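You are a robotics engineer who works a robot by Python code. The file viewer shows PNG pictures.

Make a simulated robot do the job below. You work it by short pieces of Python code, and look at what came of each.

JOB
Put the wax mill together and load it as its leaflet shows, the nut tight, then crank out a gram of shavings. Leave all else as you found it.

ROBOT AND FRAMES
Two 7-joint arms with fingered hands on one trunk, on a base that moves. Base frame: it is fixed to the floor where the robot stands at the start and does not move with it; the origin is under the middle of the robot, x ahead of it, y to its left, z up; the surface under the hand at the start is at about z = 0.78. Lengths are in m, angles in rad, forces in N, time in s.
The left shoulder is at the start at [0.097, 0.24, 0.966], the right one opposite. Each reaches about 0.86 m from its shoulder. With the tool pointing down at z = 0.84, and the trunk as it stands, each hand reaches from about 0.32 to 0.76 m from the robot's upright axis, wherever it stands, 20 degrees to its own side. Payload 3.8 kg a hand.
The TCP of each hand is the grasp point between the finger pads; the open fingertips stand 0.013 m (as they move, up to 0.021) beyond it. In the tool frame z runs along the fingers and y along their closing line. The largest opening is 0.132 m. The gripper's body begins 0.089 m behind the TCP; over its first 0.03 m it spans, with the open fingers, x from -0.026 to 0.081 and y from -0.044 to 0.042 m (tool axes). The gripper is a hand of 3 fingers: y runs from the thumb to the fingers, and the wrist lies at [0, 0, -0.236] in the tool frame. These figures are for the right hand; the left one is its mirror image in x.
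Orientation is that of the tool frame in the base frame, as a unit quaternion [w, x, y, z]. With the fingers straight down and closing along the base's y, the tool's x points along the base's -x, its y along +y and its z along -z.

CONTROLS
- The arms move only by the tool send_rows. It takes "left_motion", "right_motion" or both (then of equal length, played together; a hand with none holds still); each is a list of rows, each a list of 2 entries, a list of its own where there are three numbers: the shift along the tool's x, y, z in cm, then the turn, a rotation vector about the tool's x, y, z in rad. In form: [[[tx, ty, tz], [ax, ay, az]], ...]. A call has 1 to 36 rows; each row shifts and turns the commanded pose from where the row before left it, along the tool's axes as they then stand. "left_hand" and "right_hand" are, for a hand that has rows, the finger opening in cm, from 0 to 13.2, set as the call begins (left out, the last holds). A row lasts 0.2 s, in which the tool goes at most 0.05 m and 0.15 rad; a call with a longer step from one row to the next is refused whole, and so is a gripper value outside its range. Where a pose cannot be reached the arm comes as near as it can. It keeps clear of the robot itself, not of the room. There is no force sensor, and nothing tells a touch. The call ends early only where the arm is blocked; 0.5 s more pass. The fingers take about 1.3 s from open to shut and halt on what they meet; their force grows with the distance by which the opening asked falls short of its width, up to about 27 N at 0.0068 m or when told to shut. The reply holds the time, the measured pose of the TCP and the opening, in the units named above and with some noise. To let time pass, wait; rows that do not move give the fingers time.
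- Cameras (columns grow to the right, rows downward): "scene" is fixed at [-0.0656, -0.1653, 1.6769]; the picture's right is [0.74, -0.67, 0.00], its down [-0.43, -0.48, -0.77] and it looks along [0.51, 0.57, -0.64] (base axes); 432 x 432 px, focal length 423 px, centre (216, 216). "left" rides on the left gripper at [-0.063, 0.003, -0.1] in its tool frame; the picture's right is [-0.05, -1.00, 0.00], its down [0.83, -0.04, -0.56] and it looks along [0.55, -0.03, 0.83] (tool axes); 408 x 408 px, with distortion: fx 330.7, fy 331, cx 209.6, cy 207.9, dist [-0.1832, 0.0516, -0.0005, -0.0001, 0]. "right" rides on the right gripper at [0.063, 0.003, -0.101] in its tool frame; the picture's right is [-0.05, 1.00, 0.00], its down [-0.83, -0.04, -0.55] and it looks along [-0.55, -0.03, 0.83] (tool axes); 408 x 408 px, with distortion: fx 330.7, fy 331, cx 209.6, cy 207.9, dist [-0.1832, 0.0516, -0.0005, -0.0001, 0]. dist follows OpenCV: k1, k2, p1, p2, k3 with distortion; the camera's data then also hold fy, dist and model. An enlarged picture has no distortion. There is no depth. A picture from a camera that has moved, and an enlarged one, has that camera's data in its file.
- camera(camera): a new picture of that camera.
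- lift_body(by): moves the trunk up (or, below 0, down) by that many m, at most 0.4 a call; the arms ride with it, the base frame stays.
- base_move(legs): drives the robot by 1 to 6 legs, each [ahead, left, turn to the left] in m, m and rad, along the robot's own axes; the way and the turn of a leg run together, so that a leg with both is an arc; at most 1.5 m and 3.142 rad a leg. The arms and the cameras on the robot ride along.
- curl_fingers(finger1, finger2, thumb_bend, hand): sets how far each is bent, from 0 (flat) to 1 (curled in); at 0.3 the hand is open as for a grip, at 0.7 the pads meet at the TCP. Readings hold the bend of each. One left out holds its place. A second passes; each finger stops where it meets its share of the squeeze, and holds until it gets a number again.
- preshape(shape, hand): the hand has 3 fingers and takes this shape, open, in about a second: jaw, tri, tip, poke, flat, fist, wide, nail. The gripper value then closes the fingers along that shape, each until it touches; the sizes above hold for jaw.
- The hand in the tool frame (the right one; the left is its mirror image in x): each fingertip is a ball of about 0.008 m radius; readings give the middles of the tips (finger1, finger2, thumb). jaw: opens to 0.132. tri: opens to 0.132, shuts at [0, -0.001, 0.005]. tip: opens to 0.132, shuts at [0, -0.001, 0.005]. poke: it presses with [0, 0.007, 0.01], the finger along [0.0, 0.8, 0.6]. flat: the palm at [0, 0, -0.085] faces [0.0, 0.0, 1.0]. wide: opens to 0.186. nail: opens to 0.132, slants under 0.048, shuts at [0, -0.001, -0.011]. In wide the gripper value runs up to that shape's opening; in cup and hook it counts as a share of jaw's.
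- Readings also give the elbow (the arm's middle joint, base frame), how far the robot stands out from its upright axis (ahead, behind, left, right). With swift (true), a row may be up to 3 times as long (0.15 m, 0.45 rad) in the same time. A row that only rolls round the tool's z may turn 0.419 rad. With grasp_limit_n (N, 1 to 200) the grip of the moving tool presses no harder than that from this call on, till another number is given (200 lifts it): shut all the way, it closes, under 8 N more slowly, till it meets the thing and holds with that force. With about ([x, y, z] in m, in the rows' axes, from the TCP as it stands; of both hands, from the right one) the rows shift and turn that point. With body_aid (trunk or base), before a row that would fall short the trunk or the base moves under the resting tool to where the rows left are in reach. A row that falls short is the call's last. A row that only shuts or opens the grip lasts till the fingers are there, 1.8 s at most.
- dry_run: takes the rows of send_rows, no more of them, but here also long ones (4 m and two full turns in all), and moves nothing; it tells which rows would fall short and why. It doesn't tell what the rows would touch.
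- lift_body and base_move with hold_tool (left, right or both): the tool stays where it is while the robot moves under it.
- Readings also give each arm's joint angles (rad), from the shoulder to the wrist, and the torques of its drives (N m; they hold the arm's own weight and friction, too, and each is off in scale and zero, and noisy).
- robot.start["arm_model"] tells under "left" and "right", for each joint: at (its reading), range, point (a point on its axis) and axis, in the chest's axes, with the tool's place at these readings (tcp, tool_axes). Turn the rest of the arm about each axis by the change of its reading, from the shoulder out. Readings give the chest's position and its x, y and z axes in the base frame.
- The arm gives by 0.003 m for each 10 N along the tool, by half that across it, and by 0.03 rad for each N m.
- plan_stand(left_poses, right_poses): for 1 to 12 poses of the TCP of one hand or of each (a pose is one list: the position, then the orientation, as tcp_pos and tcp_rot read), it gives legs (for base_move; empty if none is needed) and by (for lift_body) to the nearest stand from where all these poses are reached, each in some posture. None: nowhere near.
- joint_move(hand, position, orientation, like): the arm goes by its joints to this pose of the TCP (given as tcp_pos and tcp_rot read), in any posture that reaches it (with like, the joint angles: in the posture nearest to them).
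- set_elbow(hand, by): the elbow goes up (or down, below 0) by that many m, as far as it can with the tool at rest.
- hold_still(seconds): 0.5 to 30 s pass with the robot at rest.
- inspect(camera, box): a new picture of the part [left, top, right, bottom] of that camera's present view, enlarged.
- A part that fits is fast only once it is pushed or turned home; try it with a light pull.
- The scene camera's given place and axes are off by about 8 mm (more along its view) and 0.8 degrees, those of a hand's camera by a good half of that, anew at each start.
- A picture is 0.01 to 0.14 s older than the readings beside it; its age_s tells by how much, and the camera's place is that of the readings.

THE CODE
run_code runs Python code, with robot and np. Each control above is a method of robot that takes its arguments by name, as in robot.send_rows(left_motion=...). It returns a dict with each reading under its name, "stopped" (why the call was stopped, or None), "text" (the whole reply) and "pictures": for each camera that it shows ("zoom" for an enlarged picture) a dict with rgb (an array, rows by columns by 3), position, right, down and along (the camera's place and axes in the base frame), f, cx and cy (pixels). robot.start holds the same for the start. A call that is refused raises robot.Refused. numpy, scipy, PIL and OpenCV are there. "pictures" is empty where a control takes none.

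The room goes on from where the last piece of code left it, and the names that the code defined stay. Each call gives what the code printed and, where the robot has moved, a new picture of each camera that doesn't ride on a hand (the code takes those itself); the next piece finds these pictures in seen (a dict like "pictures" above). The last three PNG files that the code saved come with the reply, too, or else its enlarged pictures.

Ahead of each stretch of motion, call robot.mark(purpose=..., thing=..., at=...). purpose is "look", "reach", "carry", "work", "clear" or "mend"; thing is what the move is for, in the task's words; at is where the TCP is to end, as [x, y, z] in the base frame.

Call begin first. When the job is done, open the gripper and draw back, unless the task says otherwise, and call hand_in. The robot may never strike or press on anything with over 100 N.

Request:
begin()

```text
The code runs in /workdir/runs/start0.
time: 0.0
left_tcp_pos: [0.381, 0.4464, 0.9393]
left_tcp_rot: [0.0, 0.0, 1.0, 0.0]
left_grip_width: 0.1319
left_shape: jaw
left_bend: [0.3, 0.3, 0.3]
left_fingertips: [[-0.0123, 0.0733, 0.0051], [0.0121, 0.0734, 0.0051], [0.0001, -0.0747, 0.0042]]
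left_joint angles: [1.117, 2.424, -0.492, 1.897, -0.845, 1.485, -1.382]
left_joint torques: [3.18, 8.83, 4.87, -4.69, 0.02, -0.11, 0.0]
left_elbow: [0.0844, 0.4779, 1.1799]
right_tcp_pos: [0.3041, 0.0097, 0.9367]
right_tcp_rot: [0.002, 0.001, 1.0, 0.0]
right_grip_width: 0.1319
right_shape: jaw
right_bend: [0.3, 0.3, 0.3]
right_fingertips: [[0.0118, 0.0744, 0.0043], [-0.012, 0.0741, 0.0045], [0.0005, -0.075, 0.0036]]
right_joint angles: [2.274, 0.583, -0.806, 2.086, 1.998, -1.957, 0.557]
right_joint torques: [12.36, 3.12, 5.49, -3.24, 0.03, 0.04, -0.03]
right_elbow: [0.4247, -0.2349, 1.0516]
trunk travel left (down, up): [-0.275, 0.207]
robot x, y, heading: [-0.0035, -0.0007, -0.001]
stands out: [0.495, 0.294, 0.554, 0.311]
chest position: [0.0594, -0.0001, 0.9776]
chest axes: [[0.8296, 0.0, -0.5584], [0.0, 1.0, 0.0], [0.5584, 0.0, 0.8296]]
at 0 s; pictures: scene
```

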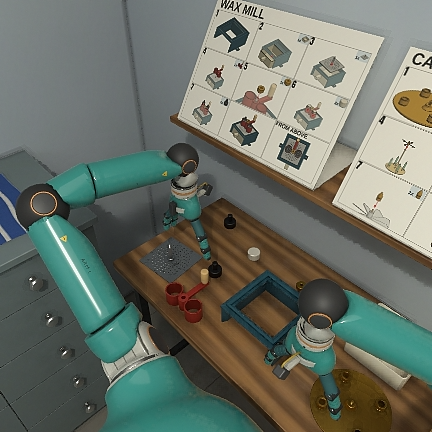

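```python
from PIL import Image
import os
print(robot.start.keys())
print(robot.start['arm_model'])
r=robot.inspect(camera='scene',box=[175,0,390,200])
print(r['text'])
z=r['pictures']['zoom']; print({k:(v if k!='rgb' else v.shape) for k,v in z.items()})
Image.fromarray(z['rgb']).save('a.png')
r=robot.inspect(camera='scene',box=[120,190,330,400])
Image.fromarray(r['pictures']['zoom']['rgb']).save('b.png')
```

```text
dict_keys(['stopped', 'text', 'time', 'left_tcp_pos', 'left_tcp_rot', 'left_grip_width', 'left_shape', 'left_bend', 'left_fingertips', 'left_joint angles', 'left_joint torques', 'left_elbow', 'right_tcp_pos', 'right_tcp_rot', 'right_grip_width', 'right_shape', 'right_bend', 'right_fingertips', 'right_joint angles', 'right_joint torques', 'right_elbow', 'trunk travel left (down, up)', 'robot x, y, heading', 'stands out', 'chest position', 'chest axes', 'pictures', 'arm_model'])
{'left': {'at': [1.11771, 2.42374, -0.49218, 1.89787, -0.84404, 1.48545, -1.38178], 'range': [[-1.15192, 2.96706], [-0.40143, 2.56563], [-2.56563, 2.56563], [0.03491, 2.51327], [-2.86234, 2.86234], [-2.00713, 2.00713], [-3.00197, 3.00197]], 'point': [[0.02, 0.1739, 0.0], [0.0383, 0.2395, 0.011], [-0.0073, 0.3116, 0.0565], [-0.0918, 0.4814, 0.1824], [-0.0161, 0.4849, 0.2472], [0.1578, 0.447, 0.3435], [0.1886, 0.447, 0.2979]], 'axis': [[0.0, -0.9553, -0.2955], [0.4377, -0.2657, 0.859], [0.4722, -0.7451, -0.4711], [0.4676, 0.6647, -0.5827], [-0.8594, 0.1874, -0.4758], [0.156, 0.9821, 0.1052], [-0.5585, -0.0002, 0.8295]], 'slides': [False, False, False, False, False, False, False], 'tcp': [0.2898, 0.447, 0.1474], 'tool_axes': [[-0.8295, 0.0002, -0.5585], [0.0001, 1.0, 0.0003], [0.5585, 0.0002, -0.8295]]}, 'right': {'at': [2.27399, 0.58364, -0.80582, 2.08514, 1.99788, -1.95669, 0.55624], 'range':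 [[-1.15192, 2.96706], [-0.40143, 2.56563], [-2.56563, 2.56563], [0.03491, 2.51327], [-2.86234, 2.86234], [-2.00713, 2.00713], [-3.00197, 3.00197]], 'point': [[0.02, -0.1739, 0.0], [0.0356, -0.233, 0.0321], [0.1064, -0.2411, 0.0975], [0.263, -0.2347, 0.2625], [0.2189, -0.1495, 0.2897], [0.0942, 0.0098, 0.2972], [0.125, 0.0098, 0.2517]], 'axis': [[0.0, -0.9553, 0.2955], [0.6467, -0.2254, -0.7287], [0.7323, -0.0839, 0.6758], [-0.6144, -0.5095, 0.6024], [-0.616, 0.7868, 0.0372], [0.7032, 0.528, 0.4762], [0.5608, -0.0002, -0.828]], 'slides': [False, False, False, False, False, False, False], 'tcp': [0.2267, 0.0097, 0.1015], 'tool_axes': [[-0.828, 0.0, -0.5608], [0.0001, 1.0, -0.0002], [0.5608, -0.0002, -0.828]]}}
2.01 times; it has an f, cx and cy of its own
{'position': array([-0.0656, -0.1653,  1.6769]), 'right': array([ 0.7415, -0.6709,  0.    ]), 'down': array([-0.4321, -0.4776, -0.765 ]), 'along': array([ 0.5133,  0.5673, -0.644 ]), 'f': 850.7, 'cx': 82.4, 'cy': 434.0, 'age_s': 0.089, 'rgb': (432, 432, 3)}
at 0 s; pictures: a.png, b.png
```

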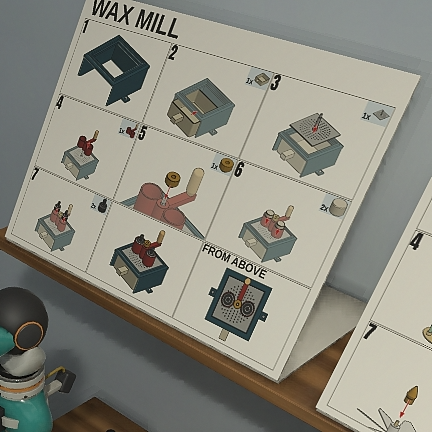

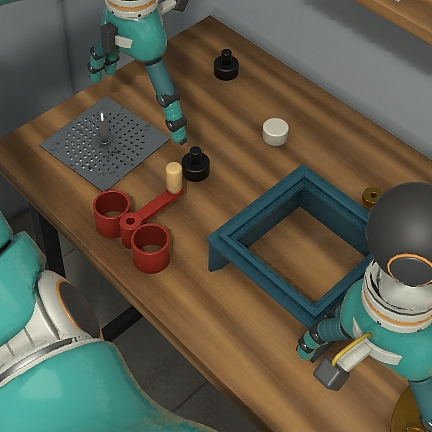

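```python
def zoom(box,cam='scene'):
    return robot.inspect(camera=cam,box=box)['pictures']['zoom']
def sheet(boxes,name,cam='scene',cols=2,scale=1):
    ims=[zoom(b,cam)['rgb'] for b in boxes]
    h=max(i.shape[0] for i in ims); w=max(i.shape[1] for i in ims)
    rows=(len(ims)+cols-1)//cols
    o=np.zeros((rows*h,cols*w,3),np.uint8)
    for k,i in enumerate(ims):
        o[(k//cols)*h:(k//cols)*h+i.shape[0],(k%cols)*w:(k%cols)*w+i.shape[1]]=i
    im=Image.fromarray(o)
    if scale!=1: im=im.resize((int(im.width*scale),int(im.height*scale)),Image.LANCZOS)
    im.save(name)
sheet([[202,5,262,65],[250,20,310,80],[300,38,362,100],[190,45,250,105]],'a.png',scale=1.3)
sheet([[230,62,296,128],[285,82,347,144],[178,80,232,134],[215,102,275,162]],'b.png',scale=1.3)
sheet([[262,118,322,178]],'c.png',cols=1,scale=2)
```

```text
at 0 s; pictures: a.png, b.png, c.png
```

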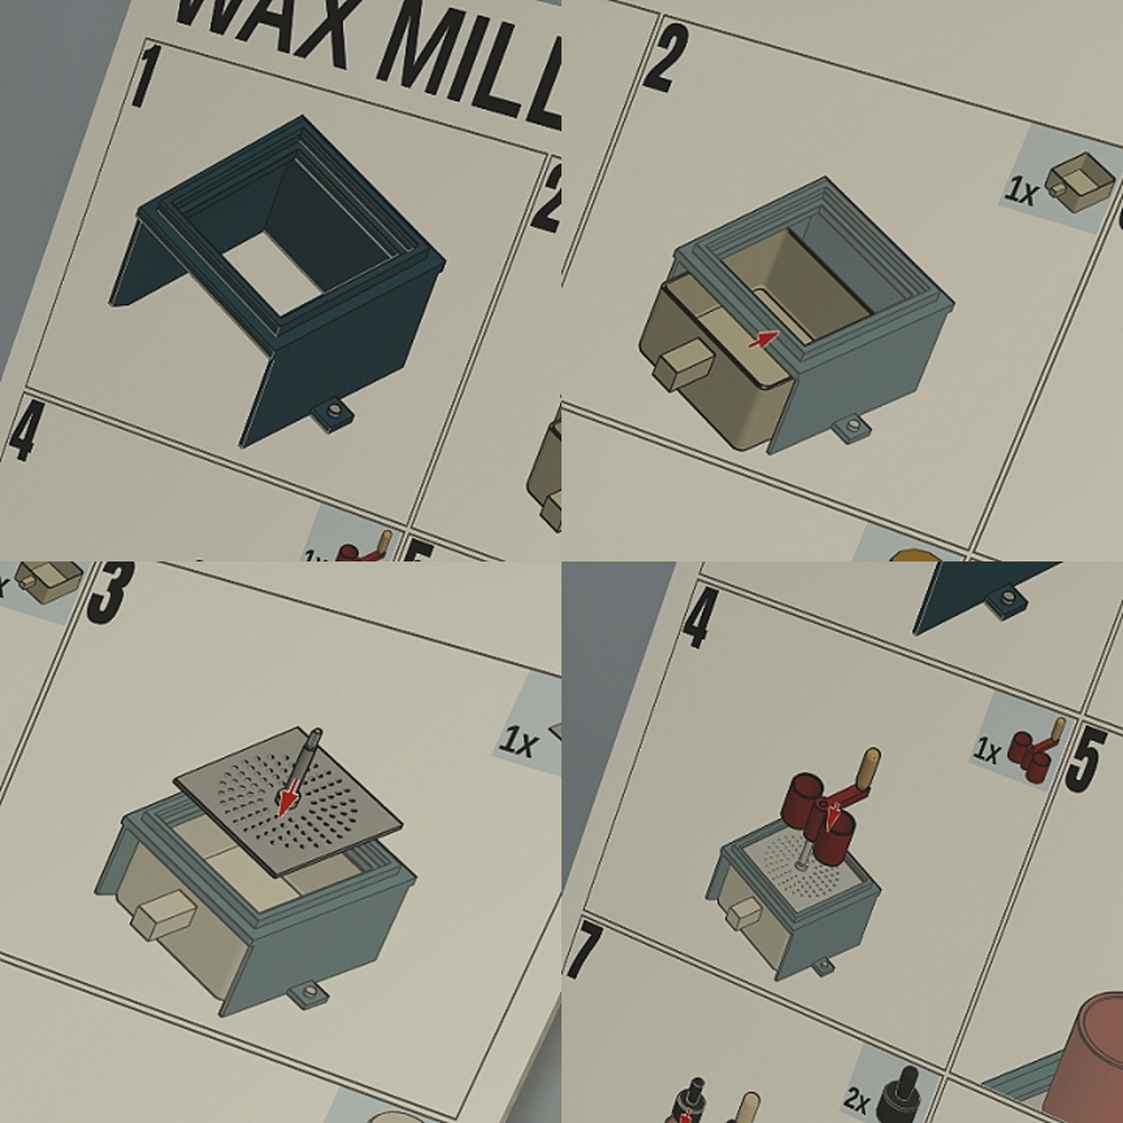

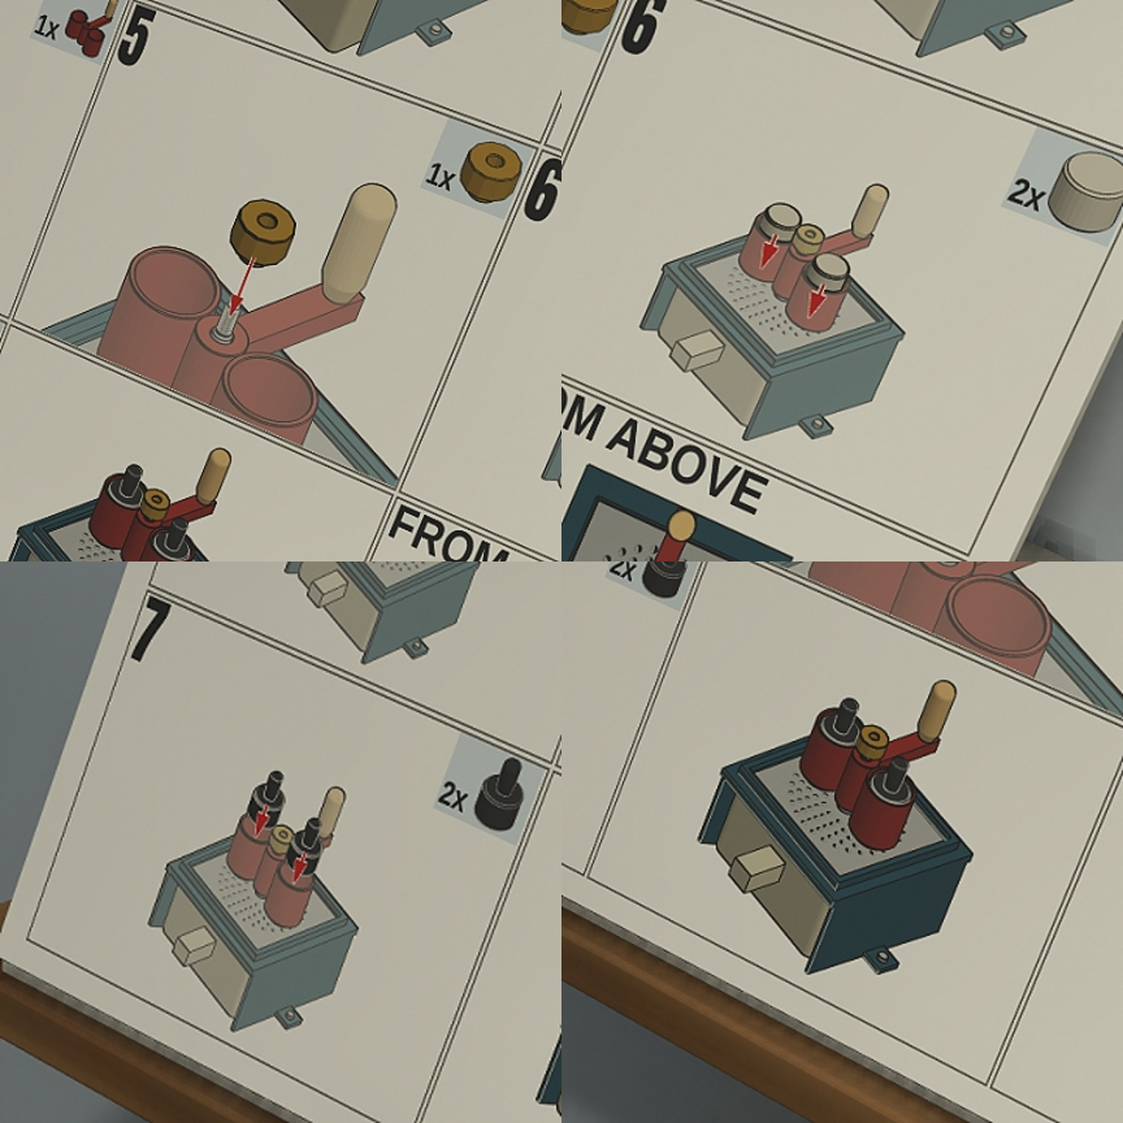

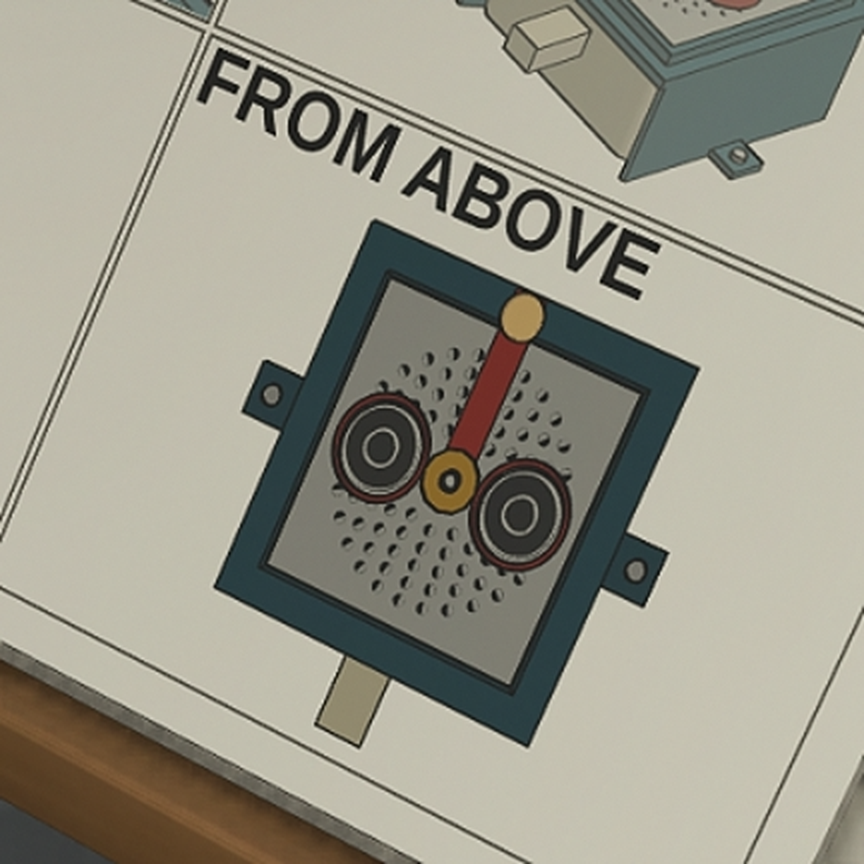

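```python
L0=robot.camera(camera='left')['pictures']['left']; R0=robot.camera(camera='right')['pictures']['right']
print({k:(v if k!='rgb' else v.shape) for k,v in L0.items()})
print({k:(v if k!='rgb' else v.shape) for k,v in R0.items()})
Image.fromarray(np.hstack([L0['rgb'],R0['rgb']])).resize((1632,816),Image.LANCZOS).save('a.png')
sheet([[135,225,215,305],[160,255,230,325],[205,195,275,265],[215,260,315,360]],'b.png',scale=1.3)
sheet([[280,260,432,412],[280,320,392,432],[330,30,432,132],[320,130,432,242]],'c.png',scale=1.3)
```

```text
{'position': array([0.4447, 0.4503, 1.039 ]), 'right': array([ 5.140e-02, -9.987e-01, -2.000e-04]), 'down': array([-0.8312, -0.0429,  0.5544]), 'along': array([-0.5536, -0.0284, -0.8323]), 'f': 330.7, 'cx': 209.6, 'cy': 207.9, 'fy': 331.0, 'dist': array([-1.832e-01,  5.160e-02, -5.000e-04, -1.000e-04,  0.000e+00]), 'model': 'radial', 'age_s': 0.037, 'rgb': (408, 408, 3)}
{'position': array([0.2418, 0.0138, 1.0372]), 'right': array([5.190e-02, 9.987e-01, 2.000e-04]), 'down': array([ 0.8296, -0.0433,  0.5568]), 'along': array([ 0.556 , -0.0288, -0.8307]), 'f': 330.7, 'cx': 209.6, 'cy': 207.9, 'fy': 331.0, 'dist': array([-1.832e-01,  5.160e-02, -5.000e-04, -1.000e-04,  0.000e+00]), 'model': 'radial', 'age_s': 0.019, 'rgb': (408, 408, 3)}
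at 0 s; pictures: a.png, b.png, c.png
```

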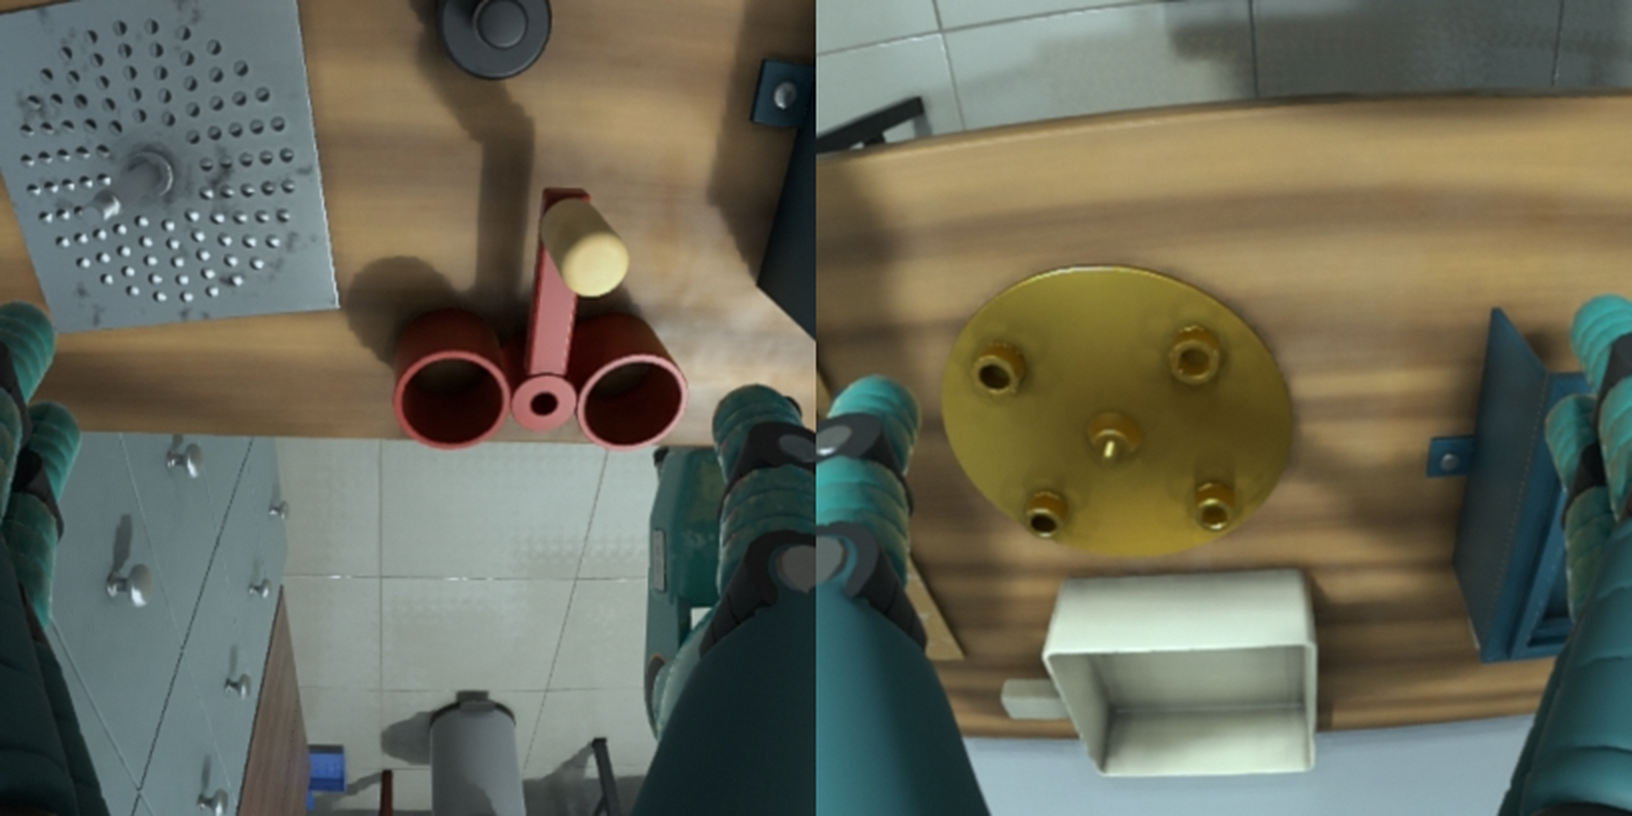

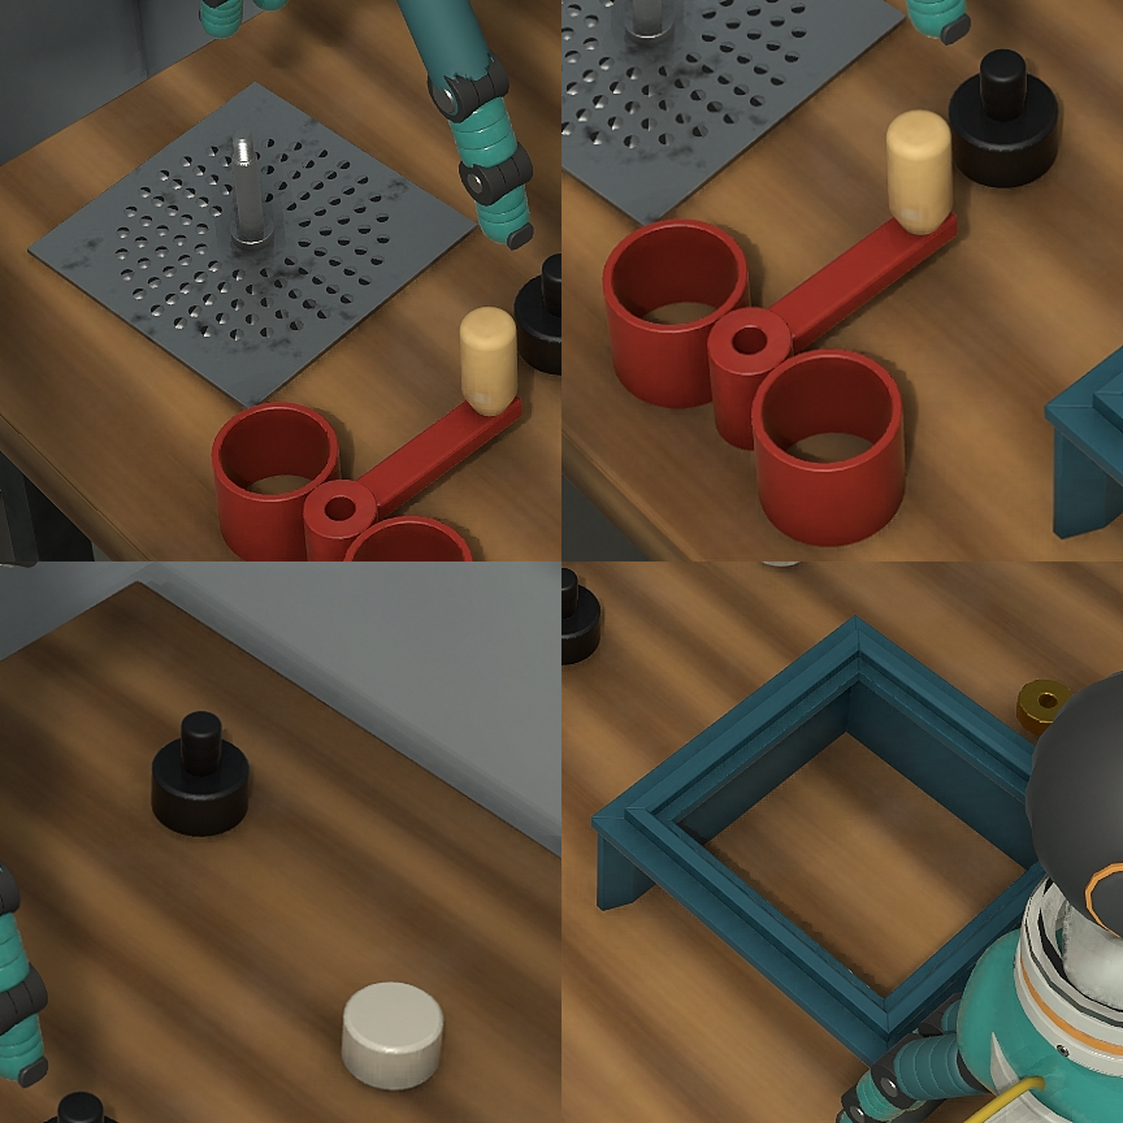

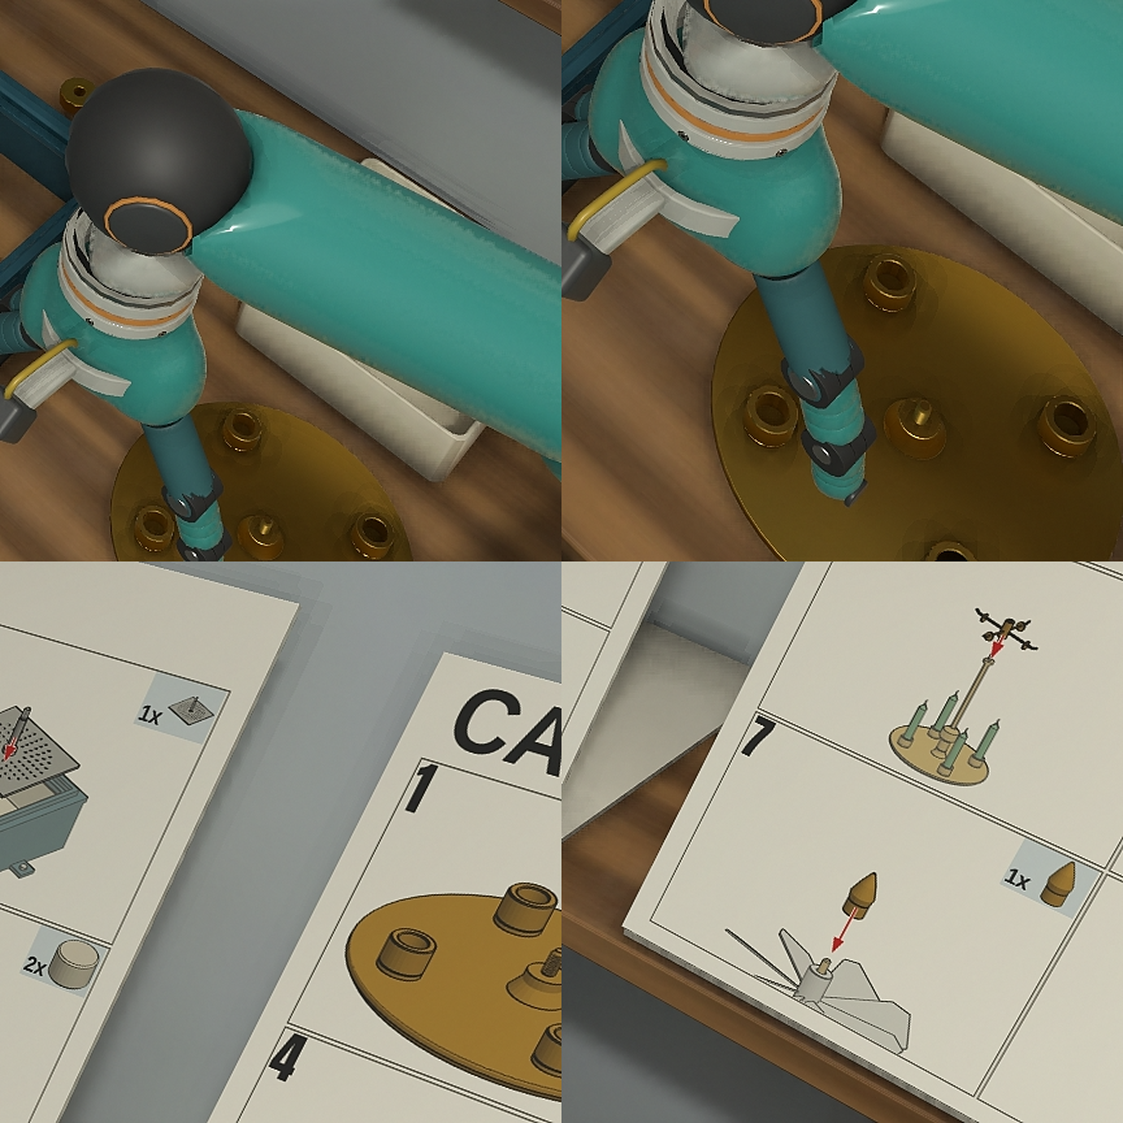

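```python
import cv2
from scipy.spatial.transform import Rotation as Rot, Slerp
from scipy.optimize import least_squares
from PIL import ImageDraw
np.set_printoptions(precision=4,suppress=True,linewidth=160)
def camR(p):
    M=np.array([p['right'],p['down'],p['along']],float).T
    u,s,vt=np.linalg.svd(M); return u@vt
def ray(p,uv):
    fy=p.get('fy',p['f'])
    if 'dist' in p and p['dist'] is not None and np.any(p['dist']):
        K=np.array([[p['f'],0,p['cx']],[0,fy,p['cy']],[0,0,1]])
        x,y=cv2.undistortPointsIter(np.array([[uv]],float),K,np.array(p['dist']),None,None,(3,50,1e-9))[0,0]
    else:
        x=(uv[0]-p['cx'])/p['f']; y=(uv[1]-p['cy'])/fy
    d=camR(p)@np.array([x,y,1.]); return np.array(p['position'],float),d/np.linalg.norm(d)
def onz(p,uv,z):
    o,d=ray(p,uv); return o+d*(z-o[2])/d[2]
def proj(p,X):
    X=np.atleast_2d(np.array(X,float)); c=(X-p['position'])@camR(p)
    x=c[:,0]/c[:,2]; y=c[:,1]/c[:,2]
    if 'dist' in p and p['dist'] is not None and np.any(p['dist']):
        k1,k2,p1,p2,k3=p['dist']; r2=x*x+y*y; k=1+k1*r2+k2*r2**2+k3*r2**3
        x,y=x*k+2*p1*x*y+p2*(r2+2*x*x), y*k+p1*(r2+2*y*y)+2*p2*x*y
    return np.c_[p['f']*x+p['cx'],p.get('fy',p['f'])*y+p['cy']]
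def tri(*obs):
    A=np.zeros((3,3));b=np.zeros(3);rs=[]
    for p,uv in obs:
        o,d=ray(p,uv);M=np.eye(3)-np.outer(d,d);A+=M;b+=M@o;rs.append((M,o))
    X=np.linalg.solve(A,b); return X,[float(np.linalg.norm(M@(X-o))) for M,o in rs]
def show(ps,name,s=2,cols=2,grid=True,over=None):
    if isinstance(ps,dict): ps=[ps]
    ims=[]
    for p in ps:
        im=Image.fromarray(p['rgb']); im=im.resize((int(im.width*s),int(im.height*s)),Image.BICUBIC)
        d=ImageDraw.Draw(im)
        if grid:
            for t in range(0,int(im.width/s),50):
                d.line([(t*s,0),(t*s,8)],fill=(255,255,0)); d.text((t*s+2,8),str(t),fill=(255,255,0))
                d.line([(0,t*s),(8,t*s)],fill=(255,255,0)); d.text((10,t*s-4),str(t),fill=(255,255,0))
        if over:
            for poly in over:
                c=(np.atleast_2d(poly)-p['position'])@camR(p)
                if np.any(c[:,2]<0.01): continue
                uv=(proj(p,poly)+0.5)*s
                if len(uv)==1: d.ellipse([uv[0,0]-2,uv[0,1]-2,uv[0,0]+2,uv[0,1]+2],outline=(0,255,0))
                else: d.line([tuple(q) for q in uv],fill=(0,255,0),width=1)
        ims.append(im)
    cols=min(cols,len(ims));w=max(i.width for i in ims);h=max(i.height for i in ims)
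    o=Image.new('RGB',(w*cols,h*((len(ims)+cols-1)//cols)))
    for k,i in enumerate(ims): o.paste(i,((k%cols)*w,(k//cols)*h))
    o.save(name)
S_plate=zoom([135,225,215,305]); S_rot=zoom([155,255,230,330]); S_house=zoom([212,258,312,358]); S_far=zoom([205,195,275,265])
L_plate=zoom([0,0,180,180],'left'); L_rot=zoom([180,70,360,250],'left'); L_h=zoom([208,0,408,200],'left')
R_dr=zoom([80,220,268,408],'right'); R_h=zoom([228,140,408,340],'right')
show([S_plate,L_plate],'a.png');show([S_rot,L_rot],'b.png');show([S_house,R_h,L_h,R_dr],'c.png')
```

```text
at 0 s; pictures: a.png, b.png, c.png
```

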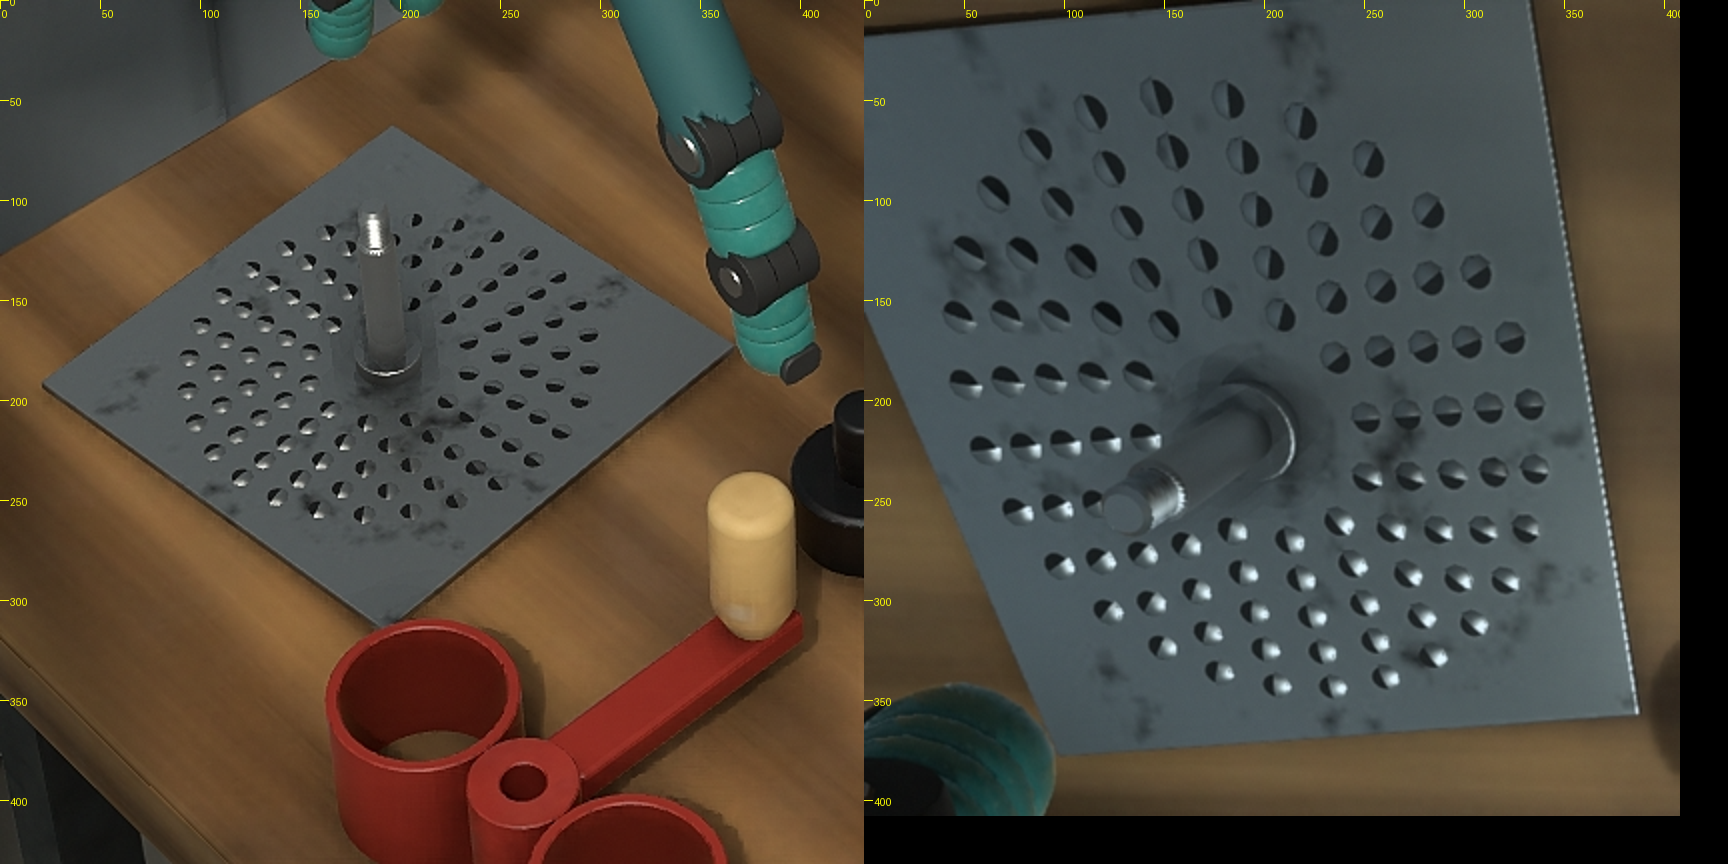

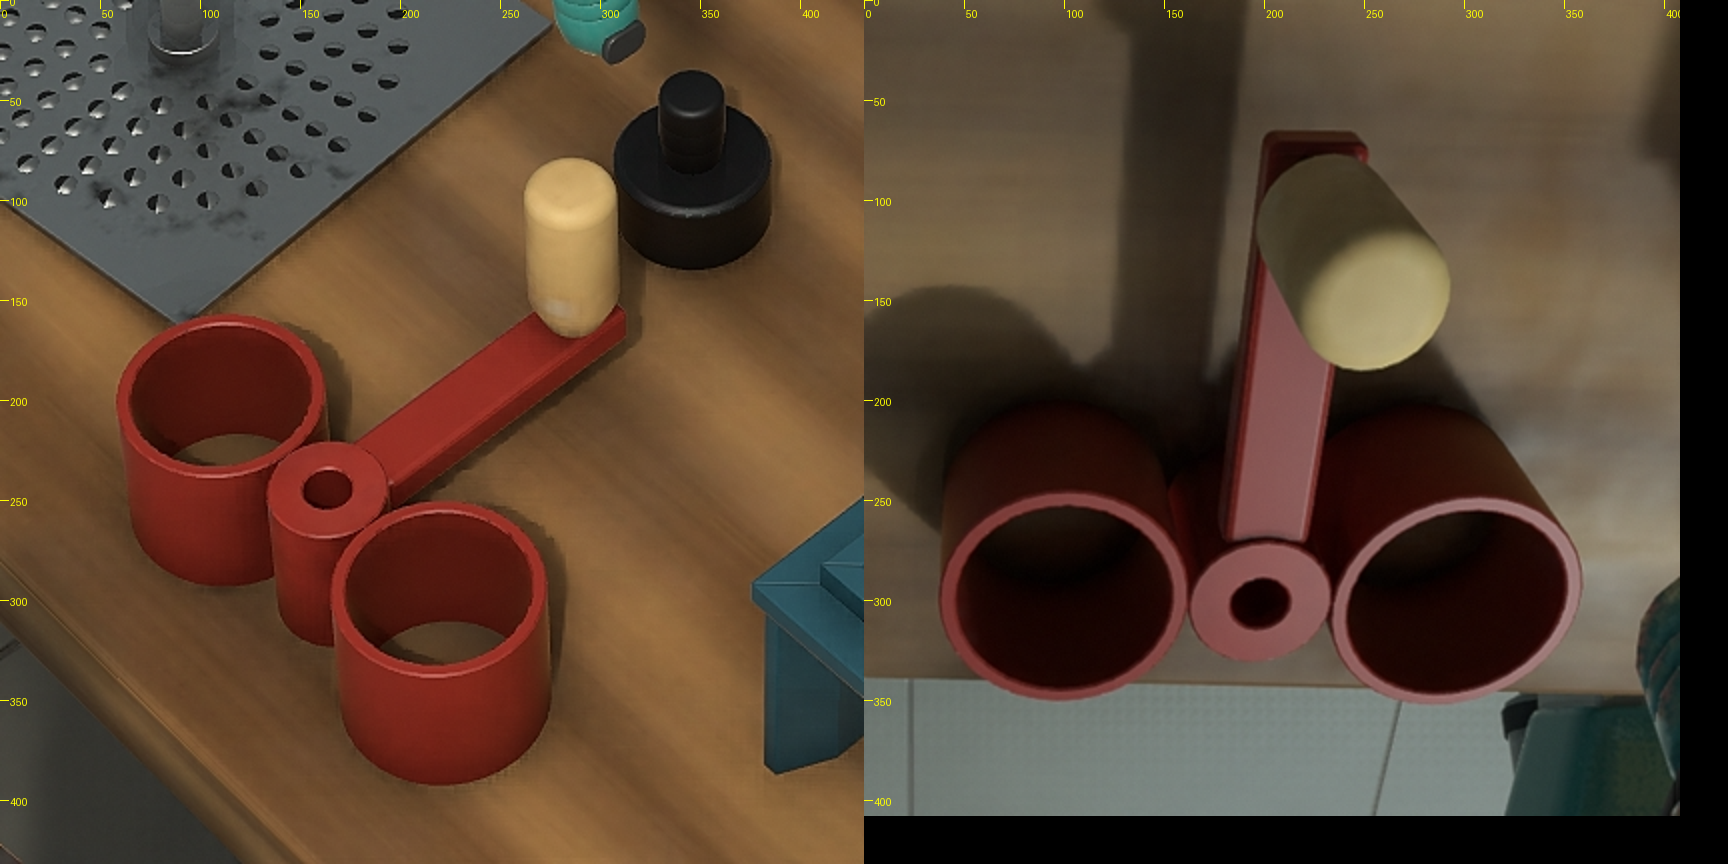

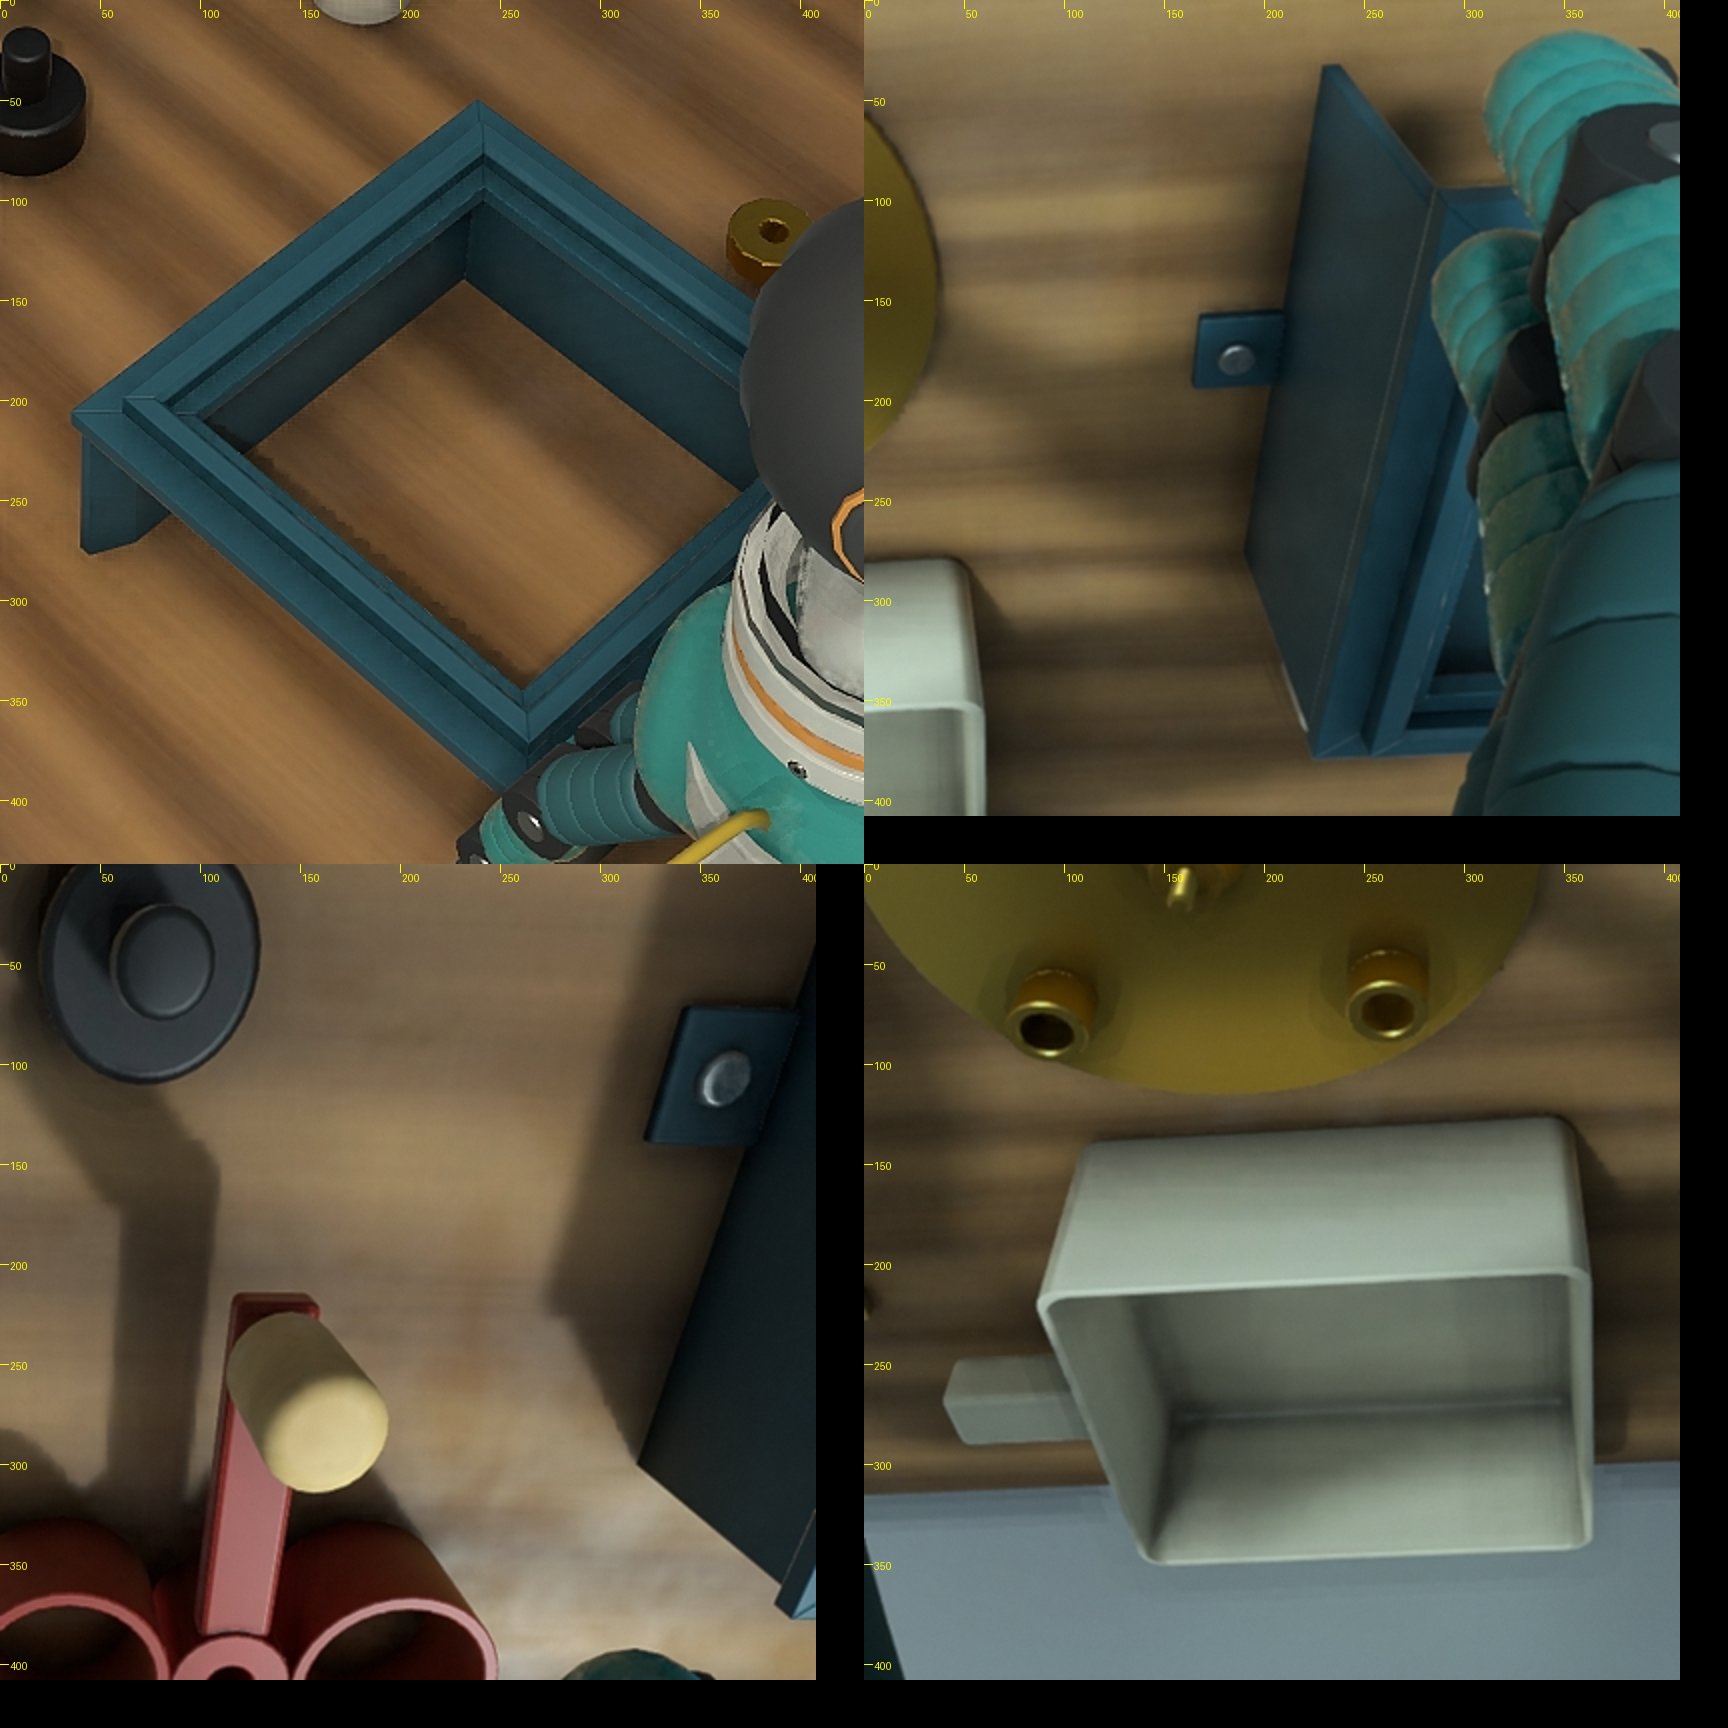

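```python
def P(x,y,ox=0,oy=0,s=2): return ((x-ox)/s-0.5,(y-oy)/s-0.5)
print('plate near right',tri((S_plate,P(387,627)),(L_plate,P(1638,714,864))))
print('plate near left',tri((S_plate,P(42,385)),(L_plate,P(1058,755,864))))
print('post top',tri((S_plate,P(373,209)),(L_plate,P(1126,512,864))))
print('post base',tri((S_plate,P(388,354)),(L_plate,P(1243,432,864))))
print('hub',tri((S_rot,P(328,488)),(L_rot,P(1260,603,864))))
print('cupL',tri((S_rot,P(221,395)),(L_rot,P(1064,596,864))))
print('cupR',tri((S_rot,P(440,589)),(L_rot,P(1457,600,864))))
print('knob top',tri((S_rot,P(570,188)),(L_rot,P(1376,302,864))))
print('weight top',tri((S_rot,P(691,91)),(L_h,P(165,960,0,864))))
print('house foot left',tri((S_house,P(81,548)),(L_h,P(638,1464,0,864))))
print('house top left',tri((S_house,P(72,412)),(L_h,P(792,1617,0,864))))
for z in (0.78,):
    for n,p,uv in [('plate',S_plate,P(387,627)),('plate',S_plate,P(42,385)),('plate',S_plate,P(392,126)),('plate',S_plate,P(736,346)),
                   ('hfootL',L_h,P(638,1464,0,864)),('screwL',L_h,P(726,1078,0,864)),('hfootR',R_h,P(1323,66,864)),('hbackR',R_h,P(1244,552,864)),('screwR',R_h,P(1236,359,864)),
                   ('inner back',S_house,P(464,279)),('dr1',R_dr,P(1085,1142,864,864)),('dr2',R_dr,P(1570,1117,864,864))]:
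        print(n,onz(p,uv,z))
for z in (0.83,0.84,0.85):
    print(z,[onz(S_house,P(*q),z) for q in [(72,412),(478,100)]],[onz(R_h,P(*q,864),z) for q in [(1438,188),(1314,759)]])
    print('  dr',[onz(R_dr,P(*q,864,864),z) for q in [(1036,1295),(1592,1266),(1594,1547),(1145,1565)]])
```

```text
plate near right (array([0.3447, 0.4722, 0.8159]), [0.003297804550918697, 0.003297804550918711])
plate near left (array([0.3282, 0.5887, 0.8187]), [0.0025140899236217357, 0.0025140899236217916])
post top (array([0.3957, 0.5311, 0.8811]), [0.0008418052366113924, 0.0008418052366116231])
post base (array([0.3949, 0.5329, 0.8305]), [0.0016063990223624158, 0.0016063990223627875])
hub (array([0.3254, 0.396 , 0.8422]), [0.00536310402393932, 0.005363104023939366])
cupL (array([0.3248, 0.4298, 0.8437]), [0.003674893580350223, 0.0036748935803502226])
cupR (array([0.3265, 0.3614, 0.8388]), [0.006456890540335284, 0.006456890540335264])
knob top (array([0.3946, 0.3984, 0.8837]), [0.007654834413420192, 0.007654834413419937])
weight top (array([0.45  , 0.4233, 0.854 ]), [0.009648423704027673, 0.009648423704027595])
house foot left (array([0.3631, 0.3032, 0.7993]), [0.00958539649781098, 0.009585396497810929])
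house top left (array([0.3604, 0.3043, 0.8627]), [0.009332588927564778, 0.00933258892756477])
plate [0.3631 0.4953 0.78  ]
plate [0.3461 0.6262 0.78  ]
plate [0.4793 0.6445 0.78  ]
plate [0.495  0.5113 0.78  ]
hfootL [0.3486 0.2982 0.78  ]
screwL [0.4278 0.3088 0.78  ]
hfootR [0.3634 0.1191 0.78  ]
hbackR [0.5198 0.1224 0.78  ]
screwR [0.4468 0.1105 0.78  ]
inner back [0.5389 0.3016 0.78  ]
dr1 [ 0.5214 -0.1002  0.78  ]
dr2 [0.5184 0.0395 0.78  ]
0.83 [array([0.3855, 0.3177, 0.83  ]), array([0.5615, 0.3217, 0.83  ])] [array([0.3668, 0.1253, 0.83  ]), array([0.5485, 0.1315, 0.83  ])]
  dr [array([ 0.5228, -0.1021,  0.83  ]), array([0.5186, 0.0405, 0.83  ]), array([0.6562, 0.0436, 0.83  ]), array([ 0.6599, -0.0979,  0.83  ])]
0.84 [array([0.3802, 0.312 , 0.84  ]), array([0.5541, 0.3159, 0.84  ])] [array([0.3607, 0.1199, 0.84  ]), array([0.5337, 0.1258, 0.84  ])]
  dr [array([ 0.5093, -0.0965,  0.84  ]), array([0.5052, 0.0392, 0.84  ]), array([0.6362, 0.0422, 0.84  ]), array([ 0.6397, -0.0925,  0.84  ])]
0.85 [array([0.3749, 0.3063, 0.85  ]), array([0.5467, 0.3102, 0.85  ])] [array([0.3547, 0.1145, 0.85  ]), array([0.5189, 0.1201, 0.85  ])]
  dr [array([ 0.4957, -0.0909,  0.85  ]), array([0.4919, 0.0379, 0.85  ]), array([0.6162, 0.0407, 0.85  ]), array([ 0.6195, -0.0871,  0.85  ])]
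at 0 s; pictures: none, as the robot has not moved
```

```python
def q2R(q): return Rot.from_quat([q[1],q[2],q[3],q[0]]).as_matrix()
def R2q(R):
    q=Rot.from_matrix(R).as_quat(); return [q[3],q[0],q[1],q[2]]
st=robot.start
def tips(r,h): return np.array(r[h+'_tcp_pos'])+np.array(r[h+'_fingertips'])@q2R(r[h+'_tcp_rot']).T
def ball(c,p,rad=0.008):
    d=c-p['position'];d/=np.linalg.norm(d);a=np.cross(d,[0.3,0.2,1]);a/=np.linalg.norm(a);b=np.cross(d,a)
    t=np.linspace(0,2*np.pi,25)[:,None]; return c+rad*(np.cos(t)*a+np.sin(t)*b)
Z1=zoom([152,195,224,267]);Z2=zoom([250,325,322,397]);Z3=zoom([298,360,370,432])
ov=[ball(c,Z1) for c in np.vstack([tips(st,'left'),tips(st,'right')])]
show([Z1,Z2,Z3],'a.png',over=ov,cols=3,s=1.5)
show([L0],'b.png',over=[ball(c,L0) for c in tips(st,'left')])
show([R0],'c.png',over=[ball(c,R0) for c in tips(st,'right')])
S0=st['pictures']['scene']
for x in (0.5,0.53,0.56,0.6):
    for uv in [(170,117),(300,198),(431,277)]:
        o,d=ray(S0,uv); print(x,o+d*(x-o[0])/d[0],end=' ')
    print()
print([onz(S0,uv,0.78) for uv in [(113,262),(222,198),(260,431),(431,325)]])
```

```text
0.5 [0.5    0.6314 1.184 ] 0.5 [0.5    0.2134 1.1673] 0.5 [ 0.5    -0.0575  1.1614] 
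0.53 [0.53   0.6737 1.1578] 0.53 [0.53   0.2335 1.1403] 0.53 [ 0.53   -0.0517  1.1341] 
0.56 [0.56   0.7159 1.1317] 0.56 [0.56   0.2536 1.1133] 0.56 [ 0.56   -0.046   1.1067] 
0.6 [0.6    0.7723 1.0968] 0.6 [0.6    0.2804 1.0773] 0.6 [ 0.6    -0.0384  1.0703] 
[array([0.2871, 0.6717, 0.78  ]), array([0.7296, 0.6826, 0.78  ]), array([0.2566, 0.0563, 0.78  ]), array([ 0.7648, -0.0548,  0.78  ])]
at 0 s; pictures: a.png, b.png, c.png
```

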